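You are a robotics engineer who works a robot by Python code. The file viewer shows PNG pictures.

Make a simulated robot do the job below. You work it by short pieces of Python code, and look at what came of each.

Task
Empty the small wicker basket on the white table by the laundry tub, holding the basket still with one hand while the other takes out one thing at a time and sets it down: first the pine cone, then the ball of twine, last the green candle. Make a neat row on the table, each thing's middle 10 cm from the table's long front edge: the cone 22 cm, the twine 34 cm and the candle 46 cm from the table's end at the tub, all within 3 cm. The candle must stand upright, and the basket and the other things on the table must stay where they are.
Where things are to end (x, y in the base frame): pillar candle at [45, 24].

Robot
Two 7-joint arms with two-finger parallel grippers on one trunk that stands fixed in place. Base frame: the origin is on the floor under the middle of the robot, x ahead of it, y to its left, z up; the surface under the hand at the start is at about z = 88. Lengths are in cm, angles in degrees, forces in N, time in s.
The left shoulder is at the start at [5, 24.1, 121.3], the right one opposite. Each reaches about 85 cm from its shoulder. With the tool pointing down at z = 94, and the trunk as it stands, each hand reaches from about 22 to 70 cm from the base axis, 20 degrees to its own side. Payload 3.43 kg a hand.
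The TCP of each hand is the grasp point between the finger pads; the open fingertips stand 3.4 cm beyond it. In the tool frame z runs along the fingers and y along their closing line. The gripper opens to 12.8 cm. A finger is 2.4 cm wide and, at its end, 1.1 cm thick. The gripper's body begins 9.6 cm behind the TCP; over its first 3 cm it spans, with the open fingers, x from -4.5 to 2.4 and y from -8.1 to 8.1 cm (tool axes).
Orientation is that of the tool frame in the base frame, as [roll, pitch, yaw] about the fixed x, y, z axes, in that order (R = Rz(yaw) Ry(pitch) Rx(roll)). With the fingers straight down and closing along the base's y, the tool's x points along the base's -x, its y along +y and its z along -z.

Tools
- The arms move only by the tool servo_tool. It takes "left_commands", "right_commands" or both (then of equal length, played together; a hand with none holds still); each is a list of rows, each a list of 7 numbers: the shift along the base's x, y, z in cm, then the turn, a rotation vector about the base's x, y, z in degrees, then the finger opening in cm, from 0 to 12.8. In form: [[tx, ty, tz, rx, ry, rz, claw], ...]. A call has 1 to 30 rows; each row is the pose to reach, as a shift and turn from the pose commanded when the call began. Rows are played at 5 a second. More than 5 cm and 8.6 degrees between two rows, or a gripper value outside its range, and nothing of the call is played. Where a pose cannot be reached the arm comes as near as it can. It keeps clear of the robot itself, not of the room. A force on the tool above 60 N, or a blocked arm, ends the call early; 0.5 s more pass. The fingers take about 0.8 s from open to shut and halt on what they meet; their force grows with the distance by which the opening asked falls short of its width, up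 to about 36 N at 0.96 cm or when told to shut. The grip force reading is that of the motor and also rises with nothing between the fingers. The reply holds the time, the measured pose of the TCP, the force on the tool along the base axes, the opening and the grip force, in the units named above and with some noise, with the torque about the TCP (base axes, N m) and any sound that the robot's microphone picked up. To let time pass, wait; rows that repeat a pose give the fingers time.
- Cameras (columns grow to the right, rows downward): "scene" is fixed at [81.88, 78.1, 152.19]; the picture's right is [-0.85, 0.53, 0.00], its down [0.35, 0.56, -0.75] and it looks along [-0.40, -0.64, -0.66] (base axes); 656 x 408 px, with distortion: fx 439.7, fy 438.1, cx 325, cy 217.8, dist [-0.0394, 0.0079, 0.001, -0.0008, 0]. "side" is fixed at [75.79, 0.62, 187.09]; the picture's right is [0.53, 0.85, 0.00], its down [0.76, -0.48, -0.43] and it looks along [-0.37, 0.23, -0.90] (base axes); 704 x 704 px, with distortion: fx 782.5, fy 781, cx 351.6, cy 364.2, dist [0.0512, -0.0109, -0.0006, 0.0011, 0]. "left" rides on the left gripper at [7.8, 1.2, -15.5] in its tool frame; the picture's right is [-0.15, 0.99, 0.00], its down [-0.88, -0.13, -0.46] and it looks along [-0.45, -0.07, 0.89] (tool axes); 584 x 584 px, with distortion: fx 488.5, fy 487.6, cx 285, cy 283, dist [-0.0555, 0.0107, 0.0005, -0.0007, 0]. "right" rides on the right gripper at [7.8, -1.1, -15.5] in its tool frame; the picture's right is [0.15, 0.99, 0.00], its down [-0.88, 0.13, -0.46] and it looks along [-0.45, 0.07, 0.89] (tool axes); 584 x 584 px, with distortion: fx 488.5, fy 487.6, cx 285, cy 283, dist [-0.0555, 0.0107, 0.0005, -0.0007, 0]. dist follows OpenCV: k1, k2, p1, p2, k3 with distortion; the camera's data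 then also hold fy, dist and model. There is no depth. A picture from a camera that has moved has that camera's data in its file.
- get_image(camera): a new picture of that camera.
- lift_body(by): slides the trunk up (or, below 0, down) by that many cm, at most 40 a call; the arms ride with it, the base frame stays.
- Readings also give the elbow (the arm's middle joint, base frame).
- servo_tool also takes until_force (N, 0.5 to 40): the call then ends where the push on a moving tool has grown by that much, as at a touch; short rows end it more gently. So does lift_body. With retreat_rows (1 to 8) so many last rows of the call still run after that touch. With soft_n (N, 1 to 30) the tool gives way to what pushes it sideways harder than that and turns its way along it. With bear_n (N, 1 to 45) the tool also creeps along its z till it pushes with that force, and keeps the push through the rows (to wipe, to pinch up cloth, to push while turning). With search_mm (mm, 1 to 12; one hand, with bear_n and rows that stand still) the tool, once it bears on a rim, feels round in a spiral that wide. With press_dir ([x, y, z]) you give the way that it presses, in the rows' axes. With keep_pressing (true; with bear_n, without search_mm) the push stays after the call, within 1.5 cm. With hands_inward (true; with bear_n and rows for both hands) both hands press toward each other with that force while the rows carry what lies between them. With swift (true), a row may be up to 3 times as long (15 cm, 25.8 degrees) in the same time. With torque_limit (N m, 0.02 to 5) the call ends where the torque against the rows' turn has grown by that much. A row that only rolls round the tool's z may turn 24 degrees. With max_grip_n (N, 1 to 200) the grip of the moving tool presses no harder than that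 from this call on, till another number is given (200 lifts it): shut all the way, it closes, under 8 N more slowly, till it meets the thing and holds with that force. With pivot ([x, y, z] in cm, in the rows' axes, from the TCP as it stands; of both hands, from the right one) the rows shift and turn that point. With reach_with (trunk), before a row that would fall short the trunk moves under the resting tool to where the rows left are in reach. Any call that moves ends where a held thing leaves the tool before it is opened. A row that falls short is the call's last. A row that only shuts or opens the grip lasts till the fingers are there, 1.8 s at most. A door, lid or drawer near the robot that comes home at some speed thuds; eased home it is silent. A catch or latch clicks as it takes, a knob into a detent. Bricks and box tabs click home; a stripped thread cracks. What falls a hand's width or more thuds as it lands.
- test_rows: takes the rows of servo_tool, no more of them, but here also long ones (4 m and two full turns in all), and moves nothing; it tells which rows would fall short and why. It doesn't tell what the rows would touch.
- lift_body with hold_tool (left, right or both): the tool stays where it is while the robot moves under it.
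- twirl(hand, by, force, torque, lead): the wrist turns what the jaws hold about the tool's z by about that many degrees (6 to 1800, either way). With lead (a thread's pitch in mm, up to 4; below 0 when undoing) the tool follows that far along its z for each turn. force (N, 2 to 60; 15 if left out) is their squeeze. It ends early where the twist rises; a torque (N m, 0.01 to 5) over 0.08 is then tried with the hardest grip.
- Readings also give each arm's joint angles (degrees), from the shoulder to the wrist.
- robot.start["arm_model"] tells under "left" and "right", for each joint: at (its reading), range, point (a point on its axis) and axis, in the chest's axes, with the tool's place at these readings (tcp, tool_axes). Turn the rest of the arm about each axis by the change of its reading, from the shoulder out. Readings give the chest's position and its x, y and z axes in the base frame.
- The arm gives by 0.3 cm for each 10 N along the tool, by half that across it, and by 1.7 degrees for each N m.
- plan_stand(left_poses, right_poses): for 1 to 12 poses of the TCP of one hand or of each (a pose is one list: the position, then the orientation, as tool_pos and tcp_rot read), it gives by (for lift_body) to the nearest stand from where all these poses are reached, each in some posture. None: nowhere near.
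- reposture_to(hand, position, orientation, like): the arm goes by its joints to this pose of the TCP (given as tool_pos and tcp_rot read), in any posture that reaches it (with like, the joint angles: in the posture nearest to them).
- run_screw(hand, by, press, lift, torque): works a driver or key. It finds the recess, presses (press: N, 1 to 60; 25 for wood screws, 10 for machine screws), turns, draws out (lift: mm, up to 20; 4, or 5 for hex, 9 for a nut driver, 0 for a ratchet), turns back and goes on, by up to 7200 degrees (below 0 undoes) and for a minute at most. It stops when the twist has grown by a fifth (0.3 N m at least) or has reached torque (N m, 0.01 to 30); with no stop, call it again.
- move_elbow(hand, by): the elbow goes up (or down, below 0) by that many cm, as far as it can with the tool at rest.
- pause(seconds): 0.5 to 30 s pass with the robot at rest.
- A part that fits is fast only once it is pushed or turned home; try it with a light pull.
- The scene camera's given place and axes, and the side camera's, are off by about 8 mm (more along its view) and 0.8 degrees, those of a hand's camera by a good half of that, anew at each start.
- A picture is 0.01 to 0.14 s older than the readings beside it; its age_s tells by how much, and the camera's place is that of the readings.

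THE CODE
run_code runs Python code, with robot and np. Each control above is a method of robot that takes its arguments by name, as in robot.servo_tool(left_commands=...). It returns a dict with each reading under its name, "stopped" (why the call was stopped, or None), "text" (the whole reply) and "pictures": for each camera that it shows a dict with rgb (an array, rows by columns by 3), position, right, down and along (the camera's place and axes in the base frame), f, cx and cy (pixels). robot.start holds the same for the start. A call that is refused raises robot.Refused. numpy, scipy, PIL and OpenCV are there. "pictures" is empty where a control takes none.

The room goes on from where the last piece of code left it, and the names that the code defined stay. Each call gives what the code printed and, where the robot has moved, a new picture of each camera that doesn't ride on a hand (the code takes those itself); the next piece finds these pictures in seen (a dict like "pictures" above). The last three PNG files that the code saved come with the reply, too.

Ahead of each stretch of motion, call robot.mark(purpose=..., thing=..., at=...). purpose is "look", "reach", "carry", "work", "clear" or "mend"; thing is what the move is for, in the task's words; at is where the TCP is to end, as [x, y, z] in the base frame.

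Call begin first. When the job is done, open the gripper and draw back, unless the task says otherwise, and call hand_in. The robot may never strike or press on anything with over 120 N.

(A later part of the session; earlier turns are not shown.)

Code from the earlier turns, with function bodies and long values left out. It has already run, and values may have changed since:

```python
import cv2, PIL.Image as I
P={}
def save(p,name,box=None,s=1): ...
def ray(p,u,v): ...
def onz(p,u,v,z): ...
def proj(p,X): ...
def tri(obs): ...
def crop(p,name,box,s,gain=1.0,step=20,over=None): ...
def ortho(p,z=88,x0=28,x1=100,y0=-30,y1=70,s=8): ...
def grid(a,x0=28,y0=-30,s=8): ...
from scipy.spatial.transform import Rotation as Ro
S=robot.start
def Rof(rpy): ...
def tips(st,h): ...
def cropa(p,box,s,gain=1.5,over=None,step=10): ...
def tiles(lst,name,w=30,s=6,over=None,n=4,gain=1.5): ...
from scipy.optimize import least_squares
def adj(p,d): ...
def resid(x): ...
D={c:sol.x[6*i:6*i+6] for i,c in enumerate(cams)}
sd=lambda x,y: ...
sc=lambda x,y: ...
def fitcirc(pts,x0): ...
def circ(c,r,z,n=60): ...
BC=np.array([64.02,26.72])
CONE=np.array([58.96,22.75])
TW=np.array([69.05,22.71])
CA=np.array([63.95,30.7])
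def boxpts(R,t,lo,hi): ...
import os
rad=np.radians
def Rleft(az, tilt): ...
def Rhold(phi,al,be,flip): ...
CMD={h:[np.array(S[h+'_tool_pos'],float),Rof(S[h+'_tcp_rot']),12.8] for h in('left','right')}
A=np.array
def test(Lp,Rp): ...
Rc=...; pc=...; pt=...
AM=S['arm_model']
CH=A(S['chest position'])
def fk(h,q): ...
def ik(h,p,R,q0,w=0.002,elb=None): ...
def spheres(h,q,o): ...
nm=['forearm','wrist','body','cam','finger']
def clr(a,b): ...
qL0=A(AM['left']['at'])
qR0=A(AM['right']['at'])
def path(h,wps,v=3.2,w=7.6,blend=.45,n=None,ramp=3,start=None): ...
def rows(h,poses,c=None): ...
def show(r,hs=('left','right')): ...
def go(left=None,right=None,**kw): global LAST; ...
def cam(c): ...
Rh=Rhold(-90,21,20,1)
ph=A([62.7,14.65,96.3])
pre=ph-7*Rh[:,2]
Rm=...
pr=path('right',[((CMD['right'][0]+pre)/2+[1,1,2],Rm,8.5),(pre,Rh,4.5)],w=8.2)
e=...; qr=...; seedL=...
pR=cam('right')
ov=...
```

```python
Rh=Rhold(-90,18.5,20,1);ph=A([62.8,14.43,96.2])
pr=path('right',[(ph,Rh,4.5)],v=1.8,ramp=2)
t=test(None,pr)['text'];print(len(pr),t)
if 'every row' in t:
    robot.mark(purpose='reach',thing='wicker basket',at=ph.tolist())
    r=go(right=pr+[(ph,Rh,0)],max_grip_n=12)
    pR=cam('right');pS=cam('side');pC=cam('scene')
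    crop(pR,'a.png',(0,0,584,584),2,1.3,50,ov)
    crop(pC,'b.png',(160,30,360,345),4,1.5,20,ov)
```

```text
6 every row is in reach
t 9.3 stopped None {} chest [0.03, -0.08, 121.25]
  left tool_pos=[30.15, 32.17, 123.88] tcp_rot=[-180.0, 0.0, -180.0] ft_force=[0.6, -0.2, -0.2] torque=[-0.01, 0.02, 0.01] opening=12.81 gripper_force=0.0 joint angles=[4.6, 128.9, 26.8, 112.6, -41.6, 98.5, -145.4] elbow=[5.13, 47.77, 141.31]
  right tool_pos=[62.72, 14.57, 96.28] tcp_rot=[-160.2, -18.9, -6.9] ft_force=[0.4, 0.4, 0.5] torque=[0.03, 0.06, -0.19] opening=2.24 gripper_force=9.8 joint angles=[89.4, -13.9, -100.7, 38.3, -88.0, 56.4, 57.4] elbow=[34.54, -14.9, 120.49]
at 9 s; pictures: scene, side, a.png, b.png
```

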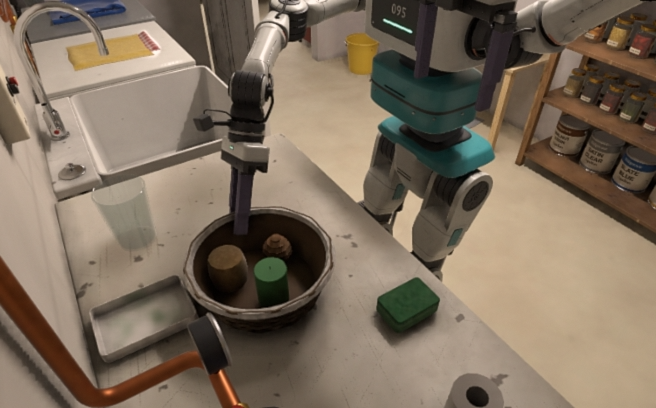

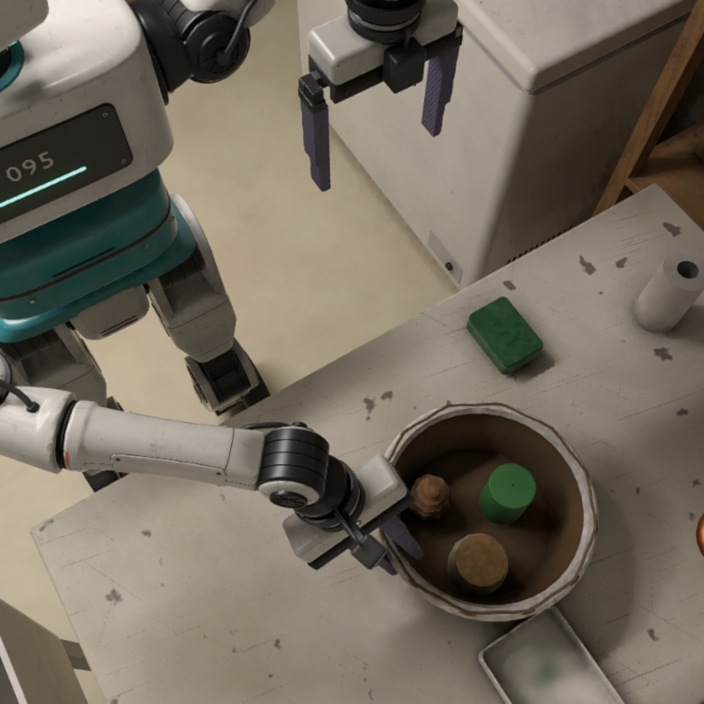

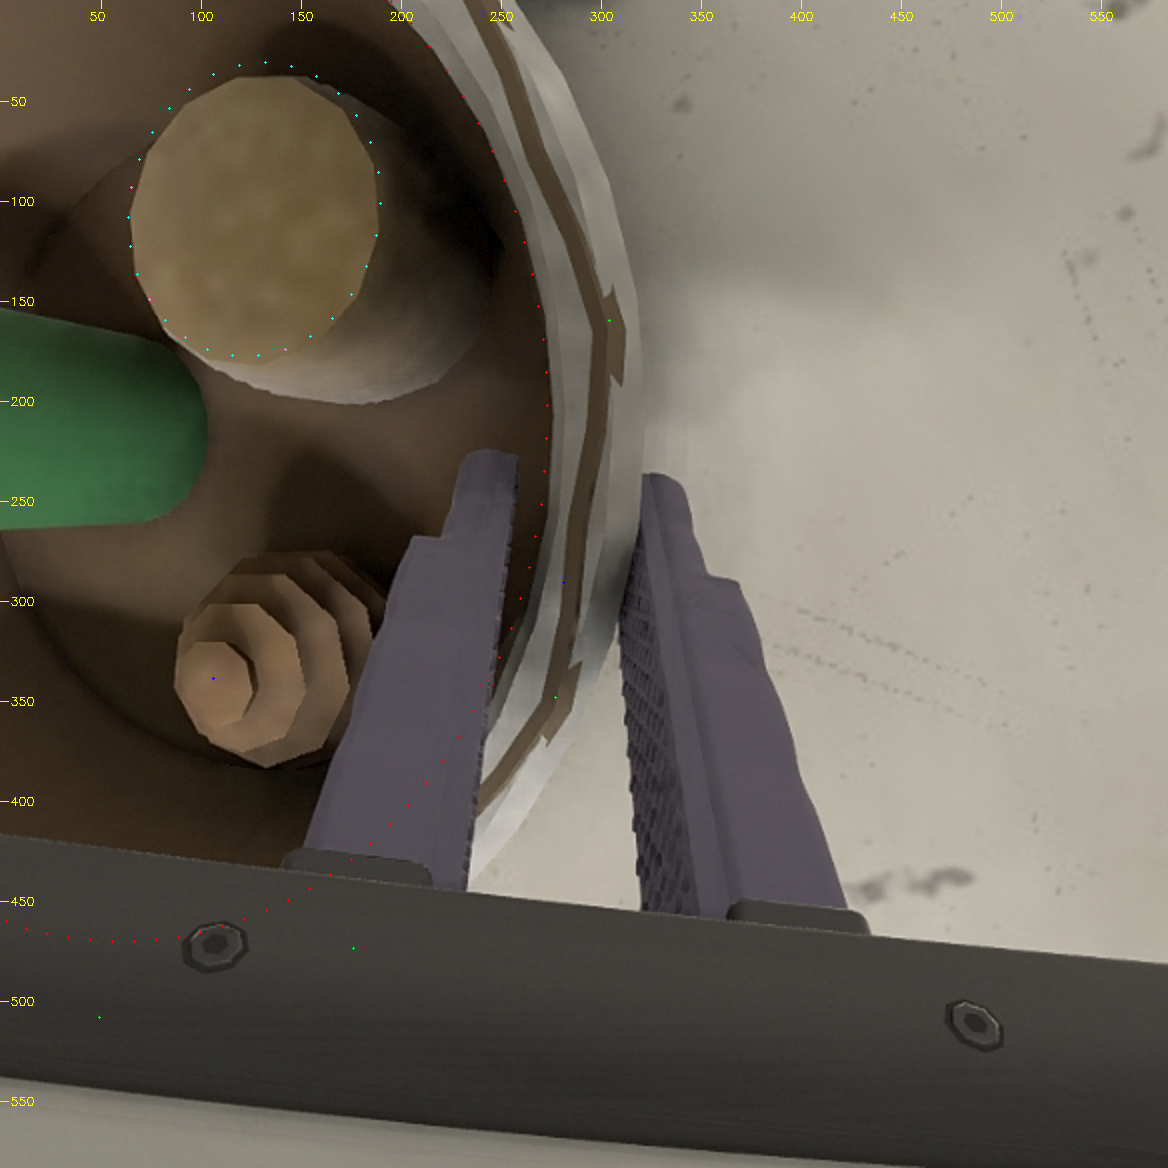

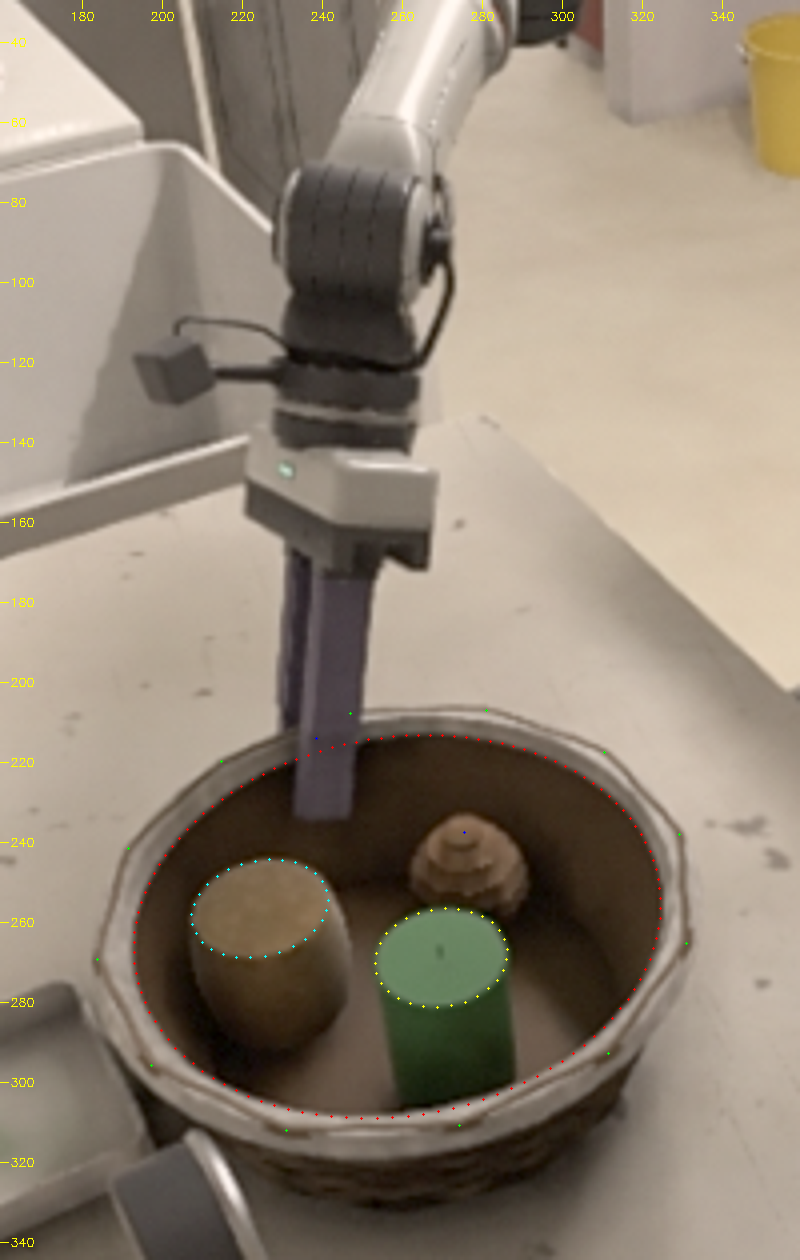

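```python
def spheres(h,q,o):
    p,R,pts=fk(h,q);out=[]
    for s in np.linspace(0,1,16): out.append((*(pts[3]*(1-s)+pts[5]*s),4.2 if s<.35 else 3.2,0))
    out.append((*pts[5],4.2,1))
    for z in(-20,-17): out.append((*(p+R@[0,0,z]),3.6,1))
    for y in np.linspace(-4.4,4.4,5): out.append((*(p+R@[0,y,-12]),3.2,2))
    out.append((*(p+R@[-3,0,-12]),2.4,2))
    out.append((*(p+R@[8.4,1.2 if h=='left' else -1.1,-16.7]),2.0,3))
    for s in(-1,1):
        for z in np.linspace(-11,2.7,14):
            for x in(-.5,.5): out.append((*(p+R@[x,s*(o/2+(.5 if z>0 else .85)),z]),.7 if z>0 else .9,4))
    return A(out)
qr=A(LAST['right_joint angles']);sr=spheres('right',qr,2.2)
CONE=A([58.9,22.7]);TW=A([68.95,22.7]);CA=A([63.9,30.65])
Rc=Rleft(60,24);cc=A([*CONE,91.5]);pc=cc-2*Rc[:,2]
p1=A([57.5,24.5,105.5]);R1=Rleft(66,24)
q1,e=ik('left',p1,R1,A([100,20,-80,40,-85,100,-105.]));print(q1,e,fk('left',q1)[2][[3,5]])
for s in np.linspace(0,1,11):
    q=qL0*(1-s)+q1*s;p,R,pts=fk('left',q);print(round(s,1),p,R[:,2],pts[3],clr(spheres('left',q,12.8),sr))
rpy=lambda R:Ro.from_matrix(R).as_euler('xyz',degrees=True).tolist()
Rpl=Rleft(135,24)
print(robot.plan_stand(left_poses=[[*p1,*rpy(R1)],[*pc,*rpy(Rc)],[*(A([45,.5,90.9])-2*Rpl[:,2]),*rpy(Rpl)]])['text'])
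```

```text
[ 90.64  32.13 -76.81  47.59 -74.46 103.19 -94.24] 0.0006520133503733834 [[ 32.31  38.87 121.99]
 [ 61.41  33.27 127.06]]
0.0 [ 30.21  32.   123.82] [ 0. -0. -1.] [  5.2   47.6  141.47] (np.float64(25.2), 'finger', 'wrist')
0.1 [ 32.02  37.04 124.22] [ 0.09 -0.18 -0.98] [  3.34  50.82 136.88] (np.float64(26.1), 'finger', 'wrist')
0.2 [ 33.72  41.44 122.74] [ 0.16 -0.33 -0.93] [  2.96  53.18 131.78] (np.float64(28.2), 'finger', 'wrist')
0.3 [ 35.84  44.37 119.69] [ 0.2  -0.47 -0.86] [  4.14  54.6  126.69] (np.float64(28.4), 'finger', 'body')
0.4 [ 38.65  45.27 115.73] [ 0.2  -0.58 -0.79] [  6.8   55.04 122.13] (np.float64(26.7), 'finger', 'body')
0.5 [ 42.08  44.01 111.68] [ 0.16 -0.66 -0.74] [ 10.65  54.47 118.56] (np.float64(23.3), 'finger', 'body')
0.6 [ 45.76  40.9  108.21] [ 0.09 -0.7  -0.71] [ 15.31  52.94 116.32] (np.float64(18.7), 'finger', 'body')
0.7 [ 49.29  36.6  105.72] [-0.   -0.7  -0.72] [ 20.3  50.5 115.6] (np.float64(13.6), 'finger', 'body')
0.8 [ 52.4   31.93 104.38] [-0.09 -0.64 -0.76] [ 25.1   47.25 116.42] (np.float64(9.0), 'finger', 'body')
0.9 [ 55.08  27.71 104.25] [-0.15 -0.54 -0.83] [ 29.24  43.33 118.65] (np.float64(6.0), 'finger', 'body')
1.0 [ 57.5  24.5 105.5] [-0.17 -0.37 -0.91] [ 32.31  38.87 121.99] (np.float64(4.4), 'finger', 'body')
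by: None
at 9 s; pictures: scene, side
```

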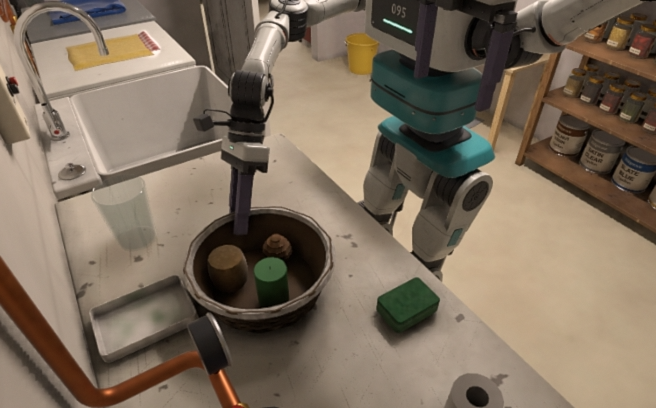

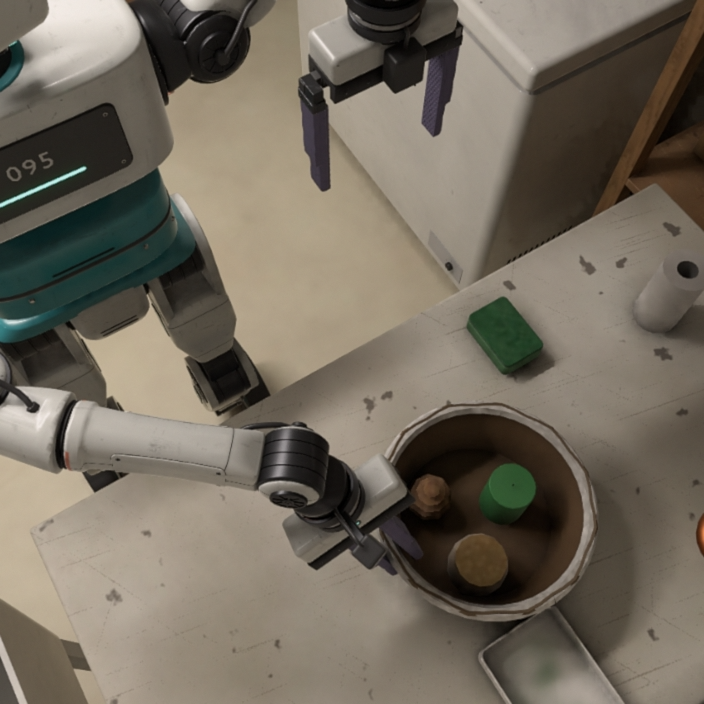

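```python
def ps(p,R): return robot.plan_stand(left_poses=[[*map(float,p),*rpy(R)]])['text']
print('p1',ps(p1,R1))
for az,ti in[(60,24),(60,20),(66,24),(55,18),(50,15)]:
    R=Rleft(az,ti);print('cone',az,ti,ps(cc-2*R[:,2],R))
for az,ti in[(135,24),(135,20),(150,20),(120,20),(135,15),(135,30)]:
    R=Rleft(az,ti);print('place',az,ti,ps(A([45,.5,90.9])-2*R[:,2],R),'| low cam',ps(A([45,.5,90.9])-2*R[:,2],R@np.diag([-1,-1,1])))
R=Rleft(138,28);print('twine',ps(A([*TW,91.9])-2*R[:,2],R))
```

```text
p1 by: 0.0
cone 60 24 by: None
cone 60 20 by: None
cone 66 24 by: None
cone 55 18 by: None
cone 50 15 by: None
place 135 24 by: 0.0 | low cam by: 0.0
place 135 20 by: 0.0 | low cam by: 0.0
place 150 20 by: 0.0 | low cam by: 0.0
place 120 20 by: 0.0 | low cam by: 0.0
place 135 15 by: 0.0 | low cam by: 0.0
place 135 30 by: 0.0 | low cam by: 0.0
twine by: 0.0
at 9 s; pictures: scene, side
```

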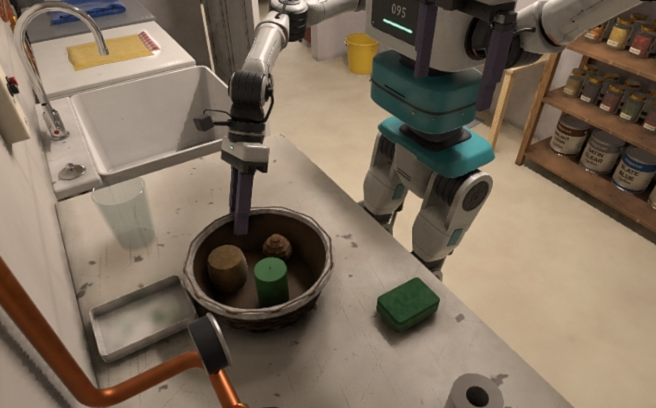

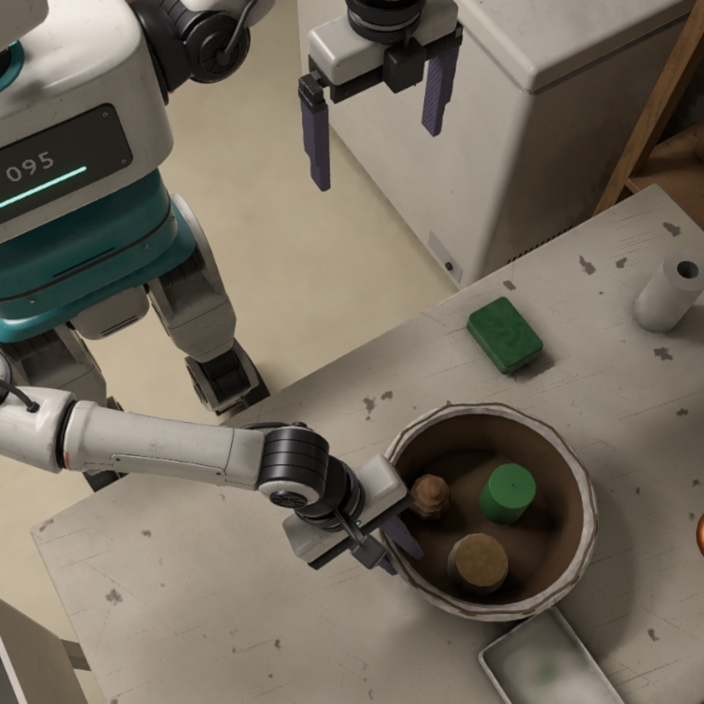

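```python
F=np.diag([-1,-1,1.])
for az,ti in[(60,24),(50,15),(60,28),(70,30),(80,30),(90,30),(128,20),(128,30)]:
    R=Rleft(az,ti);p=cc-2*R[:,2];q,e=ik('left',p,R,q1);sl=spheres('left',q,6.4)
    print('cone',az,ti,ps(p,R),'| low',ps(p,R@F),q.round(),[clr(sl[sl[:,4]==k],sr) for k in(2,3,4)])
for d in[(0,1,0),(0,2,0),(0,3,0),(0,5,0),(-2,0,0),(-4,0,0),(0,0,3),(0,0,6),(0,0,-2)]:
    print(d,ps(pc+d,Rc))
```

```text
cone 60 24 by: None | low by: None [  81.   22.  -80.   30.  -78.   96. -112.] [(np.float64(6.7), 'body', 'body'), (np.float64(3.9), 'cam', 'body'), (np.float64(2.8), 'finger', 'finger')]
cone 50 15 by: None | low by: None [  83.   24.  -83.   41.  -83.   93. -113.] [(np.float64(3.8), 'body', 'body'), (np.float64(2.3), 'cam', 'body'), (np.float64(2.0), 'finger', 'finger')]
cone 60 28 by: None | low by: None [  82.   16.  -79.   16.  -76.   99. -120.] [(np.float64(7.7), 'body', 'body'), (np.float64(5.0), 'cam', 'body'), (np.float64(2.9), 'finger', 'finger')]
cone 70 30 by: None | low by: None [  79.   26.  -76.   32.  -74.   94. -104.] [(np.float64(8.7), 'body', 'body'), (np.float64(5.5), 'cam', 'body'), (np.float64(3.6), 'finger', 'finger')]
cone 80 30 by: 0.0 | low by: 0.0 [ 77.  33. -76.  46. -73.  87. -90.] [(np.float64(9.0), 'body', 'body'), (np.float64(5.4), 'cam', 'body'), (np.float64(4.1), 'finger', 'finger')]
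cone 90 30 by: 0.0 | low by: 0.0 [ 75.  39. -76.  57. -73.  80. -77.] [(np.float64(9.0), 'body', 'body'), (np.float64(5.3), 'cam', 'body'), (np.float64(4.6), 'finger', 'finger')]
cone 128 20 by: 0.0 | low by: 0.0 [ 76.  45. -78.  81. -94.  71. -19.] [(np.float64(4.9), 'body', 'body'), (np.float64(1.7), 'cam', 'body'), (np.float64(6.7), 'finger', 'finger')]
cone 128 30 by: 0.0 | low by: 0.0 [ 71.  52. -76.  86. -90.  60. -23.] [(np.float64(7.4), 'body', 'body'), (np.float64(4.4), 'cam', 'body'), (np.float64(6.6), 'finger', 'finger')]
(0, 1, 0) by: None
(0, 2, 0) by: None
(0, 3, 0) by: None
(0, 5, 0) by: None
(-2, 0, 0) by: 0.0
(-4, 0, 0) by: 0.0
(0, 0, 3) by: None
(0, 0, 6) by: None
(0, 0, -2) by: None
at 9 s; pictures: scene, side
```

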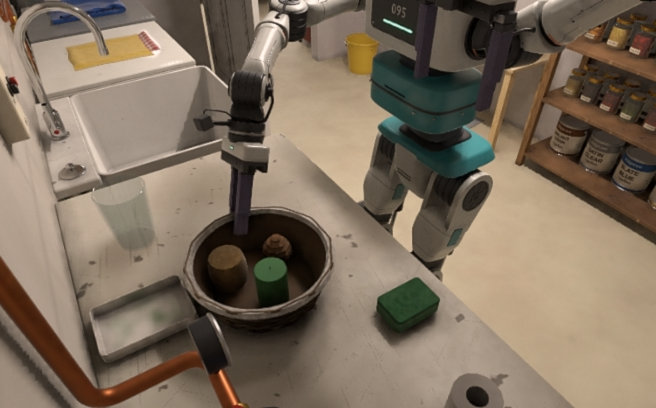

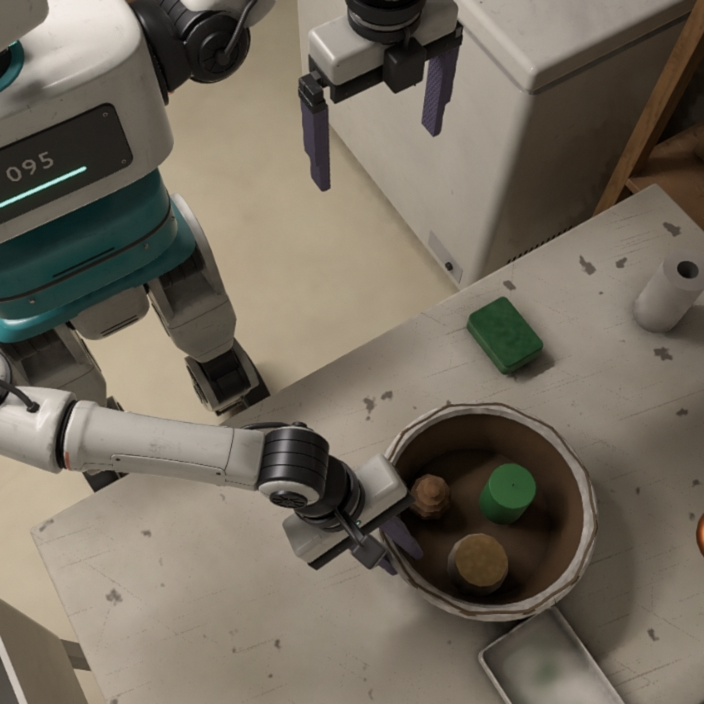

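```python
robot.mark(purpose='reach',thing='pine cone',at=pc.tolist())
r=robot.reposture_to(hand='left',position=p1.tolist(),orientation=rpy(R1),like=q1.tolist());show(r);print(r['text'])
CMD['left']=[p1.copy(),R1,12.8];LAST=r
pL=cam('left')
ov=[(circ(BC,11.4,96.1,120),(255,0,0)),(circ(BC,12.8,96.78,24)[1::2],(0,255,0)),(circ(TW,3.0,95.23,30),(0,255,255)),(circ(CA,2.78,96.5,30),(255,255,0)),(A([[*CONE,94.7]]),(0,0,255)),(circ(CONE,2.6,91.3,30),(255,255,0))]
crop(pL,'a.png',(0,0,584,584),2,1.6,50,ov)
for az,ti in[(60,24),(56,20),(60,20),(52,18)]:
    R=Rleft(az,ti);p=cc-2*R[:,2];Rpl=Rleft(135,ti);pp=A([45,.5,90.9])-2*Rpl[:,2]
    print(az,ti,test([(p+[0,0,8],R,6.5),(p,R,6.5),(p,R,5),(p+[0,1,11],R,5),(A([48,22,104.]),Rleft(100,ti),5),(A([43.5,12,97.]),Rpl,5),(pp+[0,0,2.5],Rpl,5),(pp,Rpl,5),(pp,Rpl,7.5),(pp+[-4,4,5],Rpl,7.5)],None)['text'])
```

```text
t 13.2 stopped None {} chest [0.03, -0.08, 121.25]
  left tool_pos=[57.53, 24.56, 105.44] tcp_rot=[179.8, -24.1, -114.2] ft_force=[-0.5, -0.2, 0.6] torque=[0.02, -0.01, -0.02] opening=12.81 gripper_force=0.0 joint angles=[90.0, 31.6, -75.4, 47.0, -75.6, 103.9, -94.5] elbow=[32.17, 38.73, 121.75]
  right tool_pos=[62.77, 14.54, 96.28] tcp_rot=[-160.3, -18.7, -7.2] ft_force=[0.1, -0.1, 0.6] torque=[0.04, 0.08, -0.21] opening=2.2 gripper_force=10.2 joint angles=[89.3, -14.2, -100.5, 37.7, -87.7, 56.7, 57.4] elbow=[34.54, -14.64, 120.67]
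t: 13.2
left_tool_pos: [57.53, 24.56, 105.44]
left_tcp_rot: [179.8, -24.1, -114.2]
left_ft_force: [-0.5, -0.2, 0.6]
left_torque: [0.02, -0.01, -0.02]
left_opening: 12.81
left_gripper_force: 0.0
left_joint angles: [90.0, 31.6, -75.4, 47.0, -75.6, 103.9, -94.5]
left_elbow: [32.17, 38.73, 121.75]
right_tool_pos: [62.77, 14.54, 96.28]
right_tcp_rot: [-160.3, -18.7, -7.2]
right_ft_force: [0.1, -0.1, 0.6]
right_torque: [0.04, 0.08, -0.21]
right_opening: 2.2
right_gripper_force: 10.2
right_joint angles: [89.3, -14.2, -100.5, 37.7, -87.7, 56.7, 57.4]
right_elbow: [34.54, -14.64, 120.67]
trunk travel left (down, up): [-38.4, 1.7]
chest position: [0.03, -0.08, 121.25]
chest axes: [[1.0, 0.0, 0.0], [0.0, 1.0, 0.0], [0.0, 0.0, 1.0]]
60 24 every row is in reach
56 20 left hand would fall short: row 7 (row 7: the arm would meet the other arm; short by 3.3 cm and 0.0 degrees; another posture of the arm reaches the last pose; with reach_with the robot looks for a place from which the rows are in reach)
60 20 left hand would fall short: row 7 (row 7: the arm would meet the other arm; short by 3.2 cm and 0.0 degrees; another posture of the arm reaches the last pose; with reach_with the robot looks for a place from which the rows are in reach)
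52 18 left hand would fall short: row 7 (row 7: the arm would meet the other arm; short by 4.5 cm and 0.0 degrees; another posture of the arm reaches the last pose; with reach_with the robot looks for a place from which the rows are in reach)
at 13 s; pictures: scene, side, a.png
```

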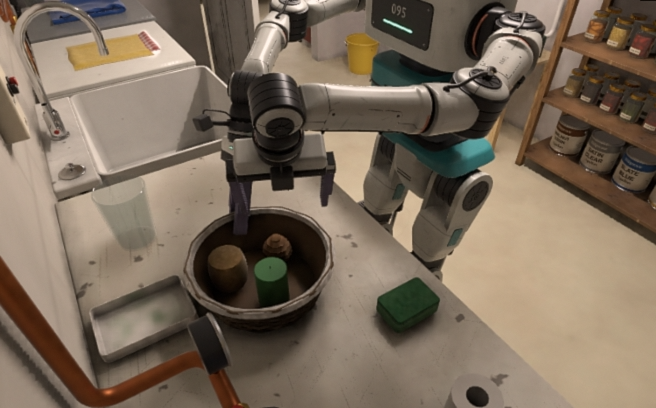

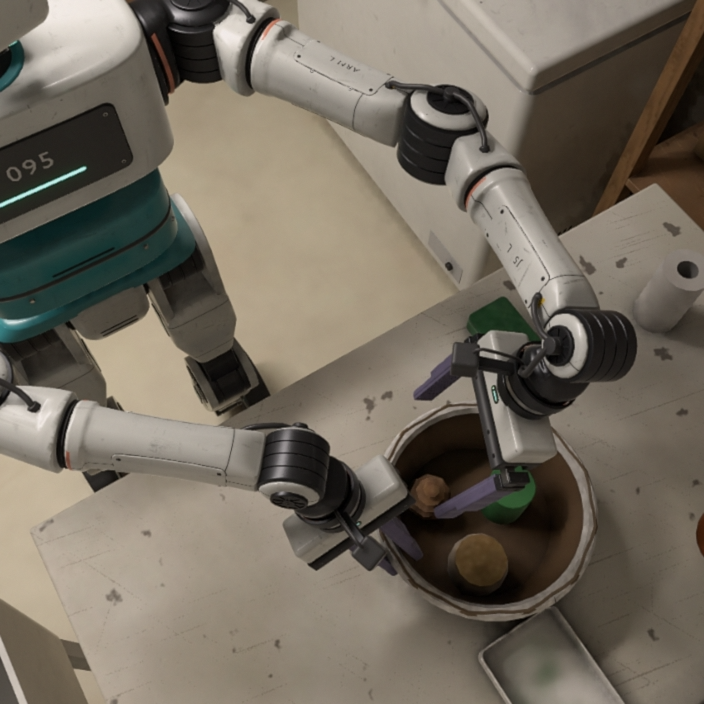

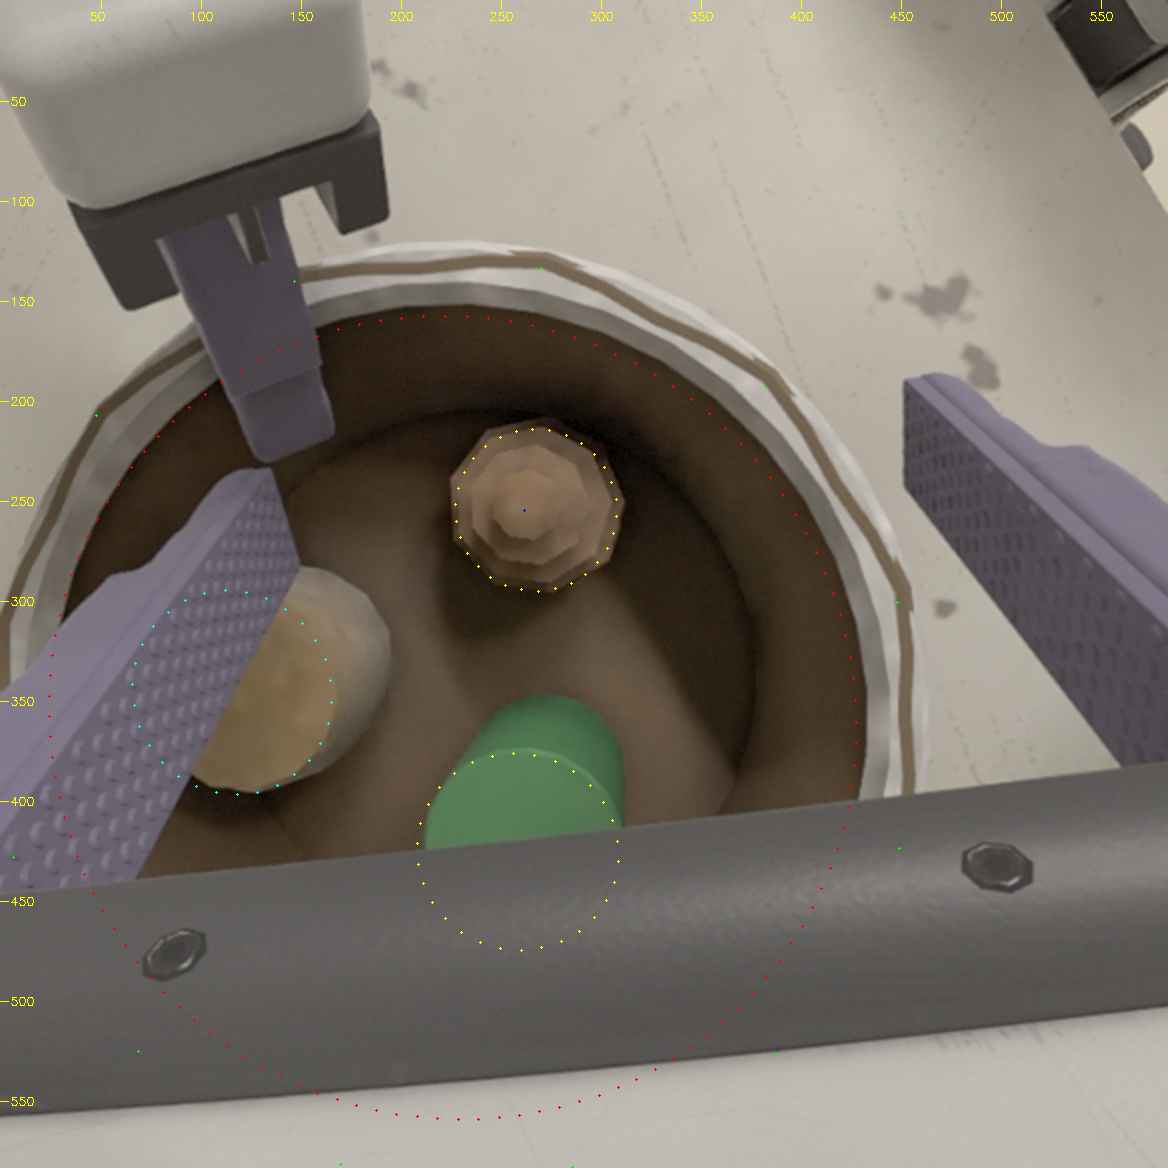

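```python
CONE=A([58.87,22.66]);BC=A([63.95,26.65])
def fingerpts(p,R,o):
    pts=[]
    for s in(-1,1):
        for z in np.linspace(-9,3.4,26):
            th=1.1 if z>0 else 1.65
            for x,y in[(-1.2,0),(1.2,0),(0,0),(-1.2,th-.45),(1.2,th-.45),(-.75,th),(.75,th)]: pts.append(p+R@[x,s*(o/2+y),z])
    return A(pts)
def envclr(p,R,o,objs):
    X=fingerpts(p,R,o);r=np.linalg.norm(X[:,:2]-BC,axis=1);z=X[:,2]
    a=A([9.8,88.4]);b=A([11.9,96]);Y=np.stack([r,z],1);t=np.clip((Y-a)@(b-a)/((b-a)@(b-a)),0,1)
    dw=np.minimum(np.linalg.norm(Y-a-t[:,None]*(b-a),axis=1)-.35,np.linalg.norm(Y-[12.3,95.9],axis=1)-.95)
    out={'wall':dw.min()}
    for n,(c,rr,top) in objs.items():
        d=np.linalg.norm(X[:,:2]-c,axis=1)-rr;h=z-top
        out[n]=np.where((d>0)&(h>0),np.hypot(d,h),np.maximum(d,h)).min()
    return {k:round(float(v),2) for k,v in out.items()}
OB={'tw':(TW,3.45,95.2),'ca':(CA,2.8,96.5),'cone':(CONE,2.75,92.6)}
for az,ti in[(60,24),(56,24),(52,23),(60,26),(56,25)]:
    R=Rleft(az,ti);p=A([*CONE,91.6])-2.0*R[:,2];Rpl=Rleft(135,ti);pp=A([45,.5,91.0])-2*Rpl[:,2]
    print(az,ti,envclr(p,R,6.6,OB),ik('left',p,R,q1)[0][3].round(),test([(p+[0,0,8],R,6.5),(p,R,6.5),(p,R,5),(p+[0,1,11],R,5),(A([48,22,104.]),Rleft(100,ti),5),(A([43.5,12,97.]),Rpl,5),(pp+[0,0,2.5],Rpl,5),(pp,Rpl,5),(pp,Rpl,7.5),(pp+[-4,4,5],Rpl,7.5)],None)['text'])
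# tier heights of the cone from the right camera
pR=cam('right')
ov=[(circ(CONE,2.7,z,40),c) for z,c in[(90.5,(255,0,0)),(91.5,(0,255,0)),(92.5,(0,128,255))]]
a=cropa(pR,(60,250,220,410),5,1.8,ov,20);b=cropa(cam('scene'),(257,228,297,268),20,1.8,ov,10)
I.fromarray(np.hstack([a,b])).save('a.png');os.remove('/tmp/t.png')
```

```text
60 24 {'wall': 0.11, 'tw': 1.12, 'ca': 3.57, 'cone': 0.55} 31.0 every row is in reach
56 24 {'wall': 0.27, 'tw': 1.19, 'ca': 3.6, 'cone': 0.55} 25.0 every row is in reach
52 23 {'wall': 0.44, 'tw': 1.34, 'ca': 3.4, 'cone': 0.55} 22.0 left hand would fall short: row 7 (row 7: the arm would meet the other arm; short by 0.9 cm and 0.0 degrees; another posture of the arm reaches the last pose; with reach_with the robot looks for a place from which the rows are in reach)
60 26 {'wall': 0.09, 'tw': 1.03, 'ca': 3.33, 'cone': 0.55} 25.0 every row is in reach
56 25 {'wall': 0.26, 'tw': 1.14, 'ca': 3.48, 'cone': 0.55} 21.0 every row is in reach
at 13 s; pictures: scene, side, a.png
```

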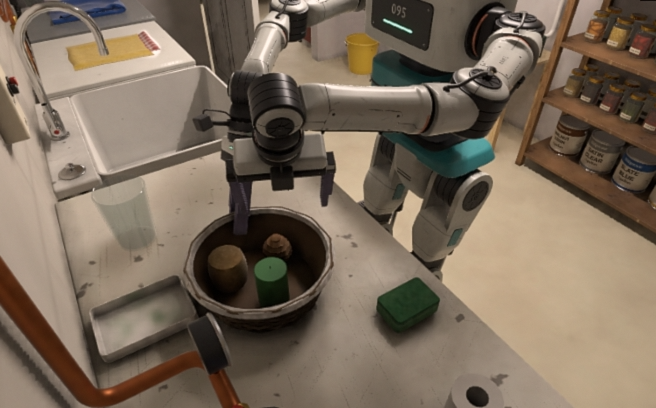

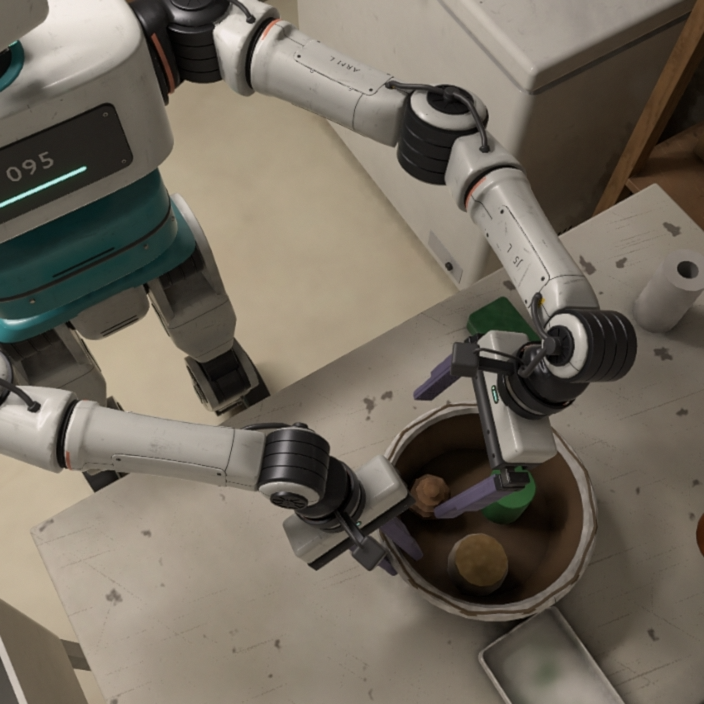

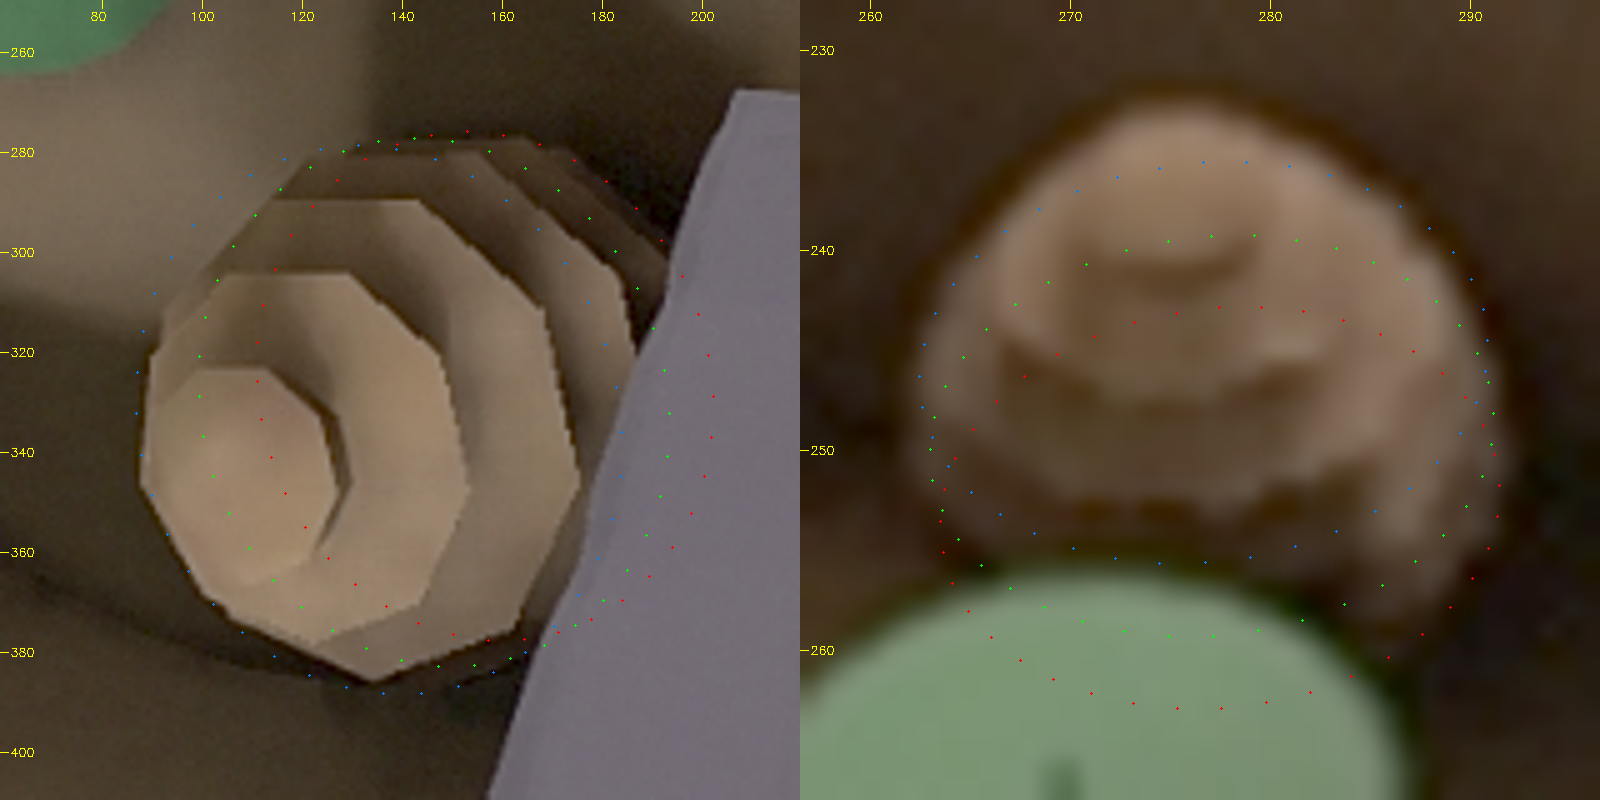

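```python
TI=24.3
Rc=Rleft(55,TI);cc=A([*CONE,91.5]);pc=cc-2.0*Rc[:,2]+[.12,0,0]
pl=path('left',[(pc+[0,.6,7.5],Rleft(57,TI),6.6),(pc,Rc,6.6)],n=14,ramp=5)
pl=[(p,R,max(6.6,12.8-3.1*(i+1))) for i,(p,R,o) in enumerate(pl)]
for p,R,o in pl: print(p,envclr(p,R,o,OB))
t=test(pl,None)['text'];print(t)
if 'every row' in t:
    robot.mark(purpose='reach',thing='pine cone',at=pc.tolist())
    r=go(left=pl)
    if not r['stopped'] and np.linalg.norm(r['left_ft_force'])<5 and np.linalg.norm(A(r['left_tool_pos'])-pc)<.5:
        r=go(left=[(pc,Rc,0)],max_grip_n=14)
    pL=cam('left');pR=cam('right')
    I.fromarray(np.hstack([cropa(pL,(0,0,584,584),1,1.6,None,50),cropa(pR,(0,0,584,584),1,1.6,None,50)])).save('a.png');os.remove('/tmp/t.png')
```

```text
[ 57.55  24.48 105.37] {'wall': 4.98, 'tw': 7.27, 'ca': 7.89, 'cone': 9.18}
[ 57.71  24.44 104.99] {'wall': 4.99, 'tw': 7.56, 'ca': 7.54, 'cone': 8.79}
[ 57.98  24.36 104.35] {'wall': 4.48, 'tw': 6.91, 'ca': 7.18, 'cone': 8.16}
[ 58.36  24.25 103.45] {'wall': 3.86, 'tw': 6.02, 'ca': 6.75, 'cone': 7.26}
[ 58.81  24.12 102.29] {'wall': 3.21, 'tw': 4.93, 'ca': 6.36, 'cone': 6.1}
[ 59.16  23.97 100.95] {'wall': 2.38, 'tw': 3.88, 'ca': 5.97, 'cone': 4.77}
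[59.36 23.84 99.58] {'wall': 1.84, 'tw': 3.21, 'ca': 5.58, 'cone': 3.42}
[59.45 23.72 98.19] {'wall': 1.73, 'tw': 2.76, 'ca': 5.09, 'cone': 2.08}
[59.46 23.61 96.8 ] {'wall': 1.36, 'tw': 2.09, 'ca': 4.58, 'cone': 0.86}
[59.46 23.51 95.55] {'wall': 1.01, 'tw': 1.66, 'ca': 4.14, 'cone': 0.56}
[59.46 23.43 94.57] {'wall': 0.74, 'tw': 1.4, 'ca': 3.79, 'cone': 0.5}
[59.46 23.38 93.88] {'wall': 0.55, 'tw': 1.21, 'ca': 3.54, 'cone': 0.48}
[59.46 23.35 93.46] {'wall': 0.43, 'tw': 1.09, 'ca': 3.4, 'cone': 0.46}
[59.46 23.33 93.32] {'wall': 0.39, 'tw': 1.07, 'ca': 3.34, 'cone': 0.45}
every row is in reach
t 16.3 stopped None {} chest [0.03, -0.09, 121.26]
  left tool_pos=[59.4, 23.23, 93.36] tcp_rot=[-179.9, -24.3, -124.9] ft_force=[2.4, 0.2, 3.9] torque=[0.05, 0.11, 0.01] opening=6.54 gripper_force=0.1 joint angles=[82.1, 16.5, -79.0, 20.1, -80.0, 98.5, -120.8] elbow=[35.12, 30.97, 117.49]
  right tool_pos=[62.79, 14.41, 96.25] tcp_rot=[-160.1, -18.7, -7.4] ft_force=[1.9, 0.4, 0.1] torque=[0.13, 0.17, -0.21] opening=2.19 gripper_force=10.7 joint angles=[89.3, -14.2, -100.5, 37.6, -87.7, 56.7, 57.3] elbow=[34.54, -14.64, 120.67]
t 19.8 stopped None {} chest [0.03, -0.08, 121.25]
  left tool_pos=[59.45, 23.3, 93.19] tcp_rot=[180.0, -24.4, -124.9] ft_force=[-0.4, 0.0, 0.1] torque=[-0.03, -0.02, 0.03] opening=0.01 gripper_force=13.9 joint angles=[82.1, 15.4, -79.1, 17.9, -80.1, 98.7, -122.0] elbow=[35.24, 30.59, 117.64]
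  right tool_pos=[62.79, 14.41, 96.26] tcp_rot=[-160.2, -18.6, -7.2] ft_force=[0.5, 1.0, 1.2] torque=[0.06, 0.08, -0.21] opening=2.19 gripper_force=10.2 joint angles=[89.3, -14.1, -100.5, 37.7, -87.7, 56.7, 57.3] elbow=[34.54, -14.64, 120.67]
at 20 s; pictures: scene, side, a.png
```

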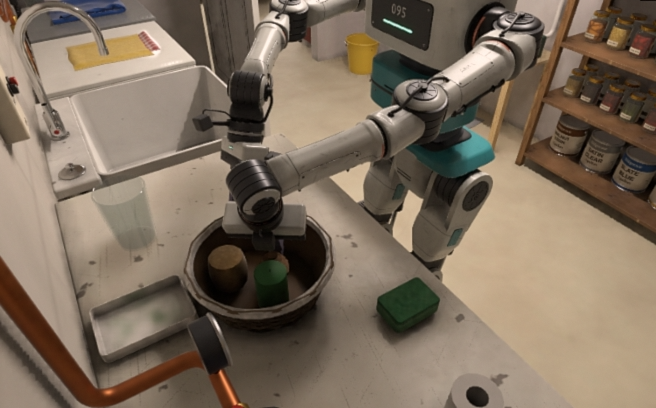

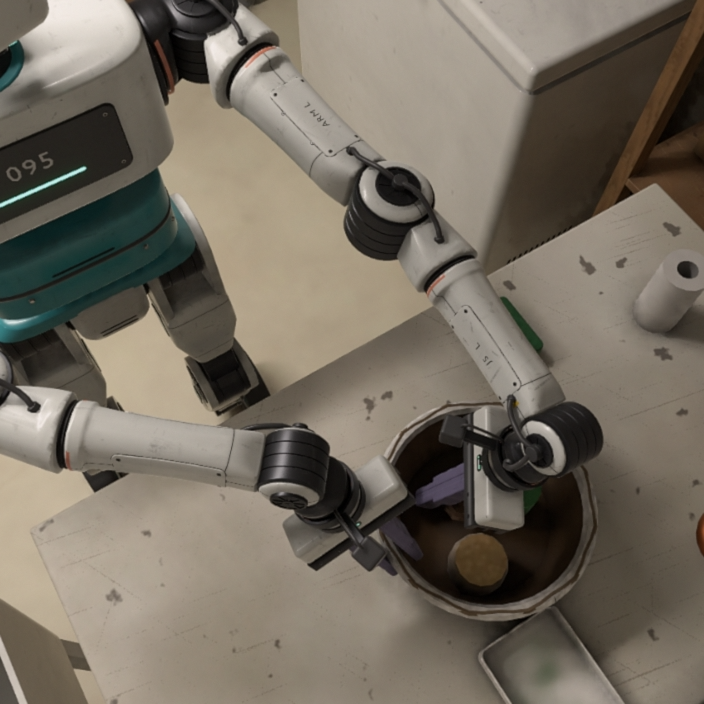

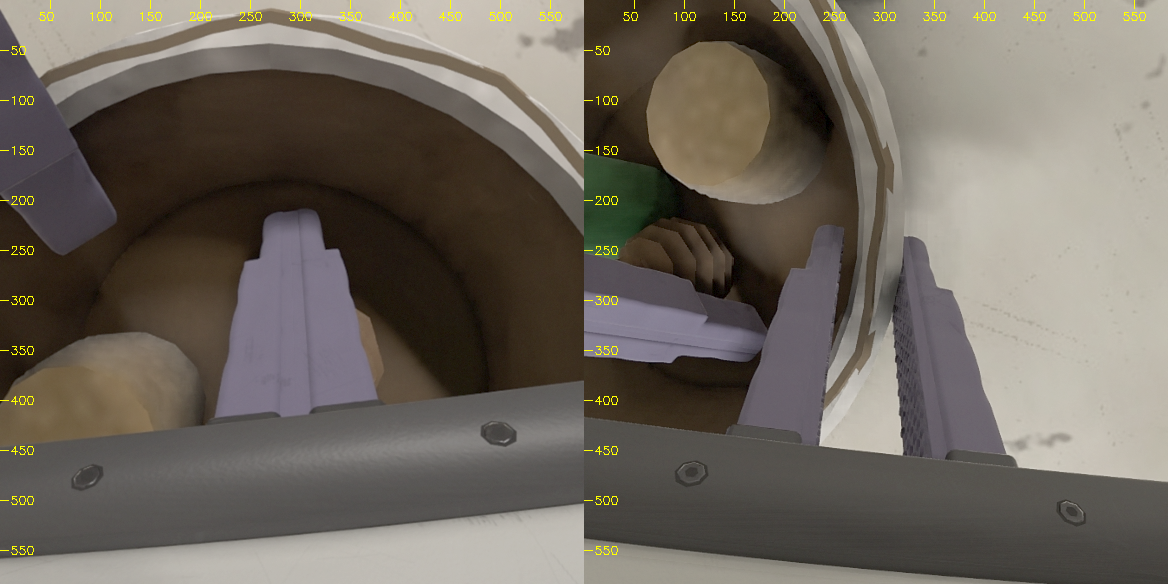

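```python
print(LAST['text'][-400:])
pL=cam('left');pR=cam('right');pS=cam('side');pC=cam('scene')
ov=[(circ(TW,3.0,95.23,30),(0,255,255)),(circ(CA,2.78,96.5,30),(255,255,0)),(circ(CA,2.78,88.6,30),(255,255,0))]
crop(pR,'a.png',(0,130,280,410),4,2.0,20,ov)
a=cropa(pS,(400,440,560,600),5,2,ov,20);b=cropa(pC,(225,225,305,305),10,2,ov,10)
I.fromarray(np.hstack([a,b])).save('b.png');os.remove('/tmp/t.png')
crop(pL,'c.png',(150,160,450,460),3,2.0,20,ov)
```

```text
]
right_torque: [0.06, 0.08, -0.21]
right_opening: 2.19
right_gripper_force: 10.2
right_joint angles: [89.3, -14.1, -100.5, 37.7, -87.7, 56.7, 57.3]
right_elbow: [34.54, -14.64, 120.67]
left joints allow a turn about the tool's z of: [50.0, -290.0]
trunk travel left (down, up): [-38.4, 1.7]
chest position: [0.03, -0.08, 121.25]
chest axes: [[1.0, 0.0, -0.0001], [0.0, 1.0, 0.0], [0.0001, 0.0, 1.0]]
at 20 s; pictures: a.png, b.png, c.png
```

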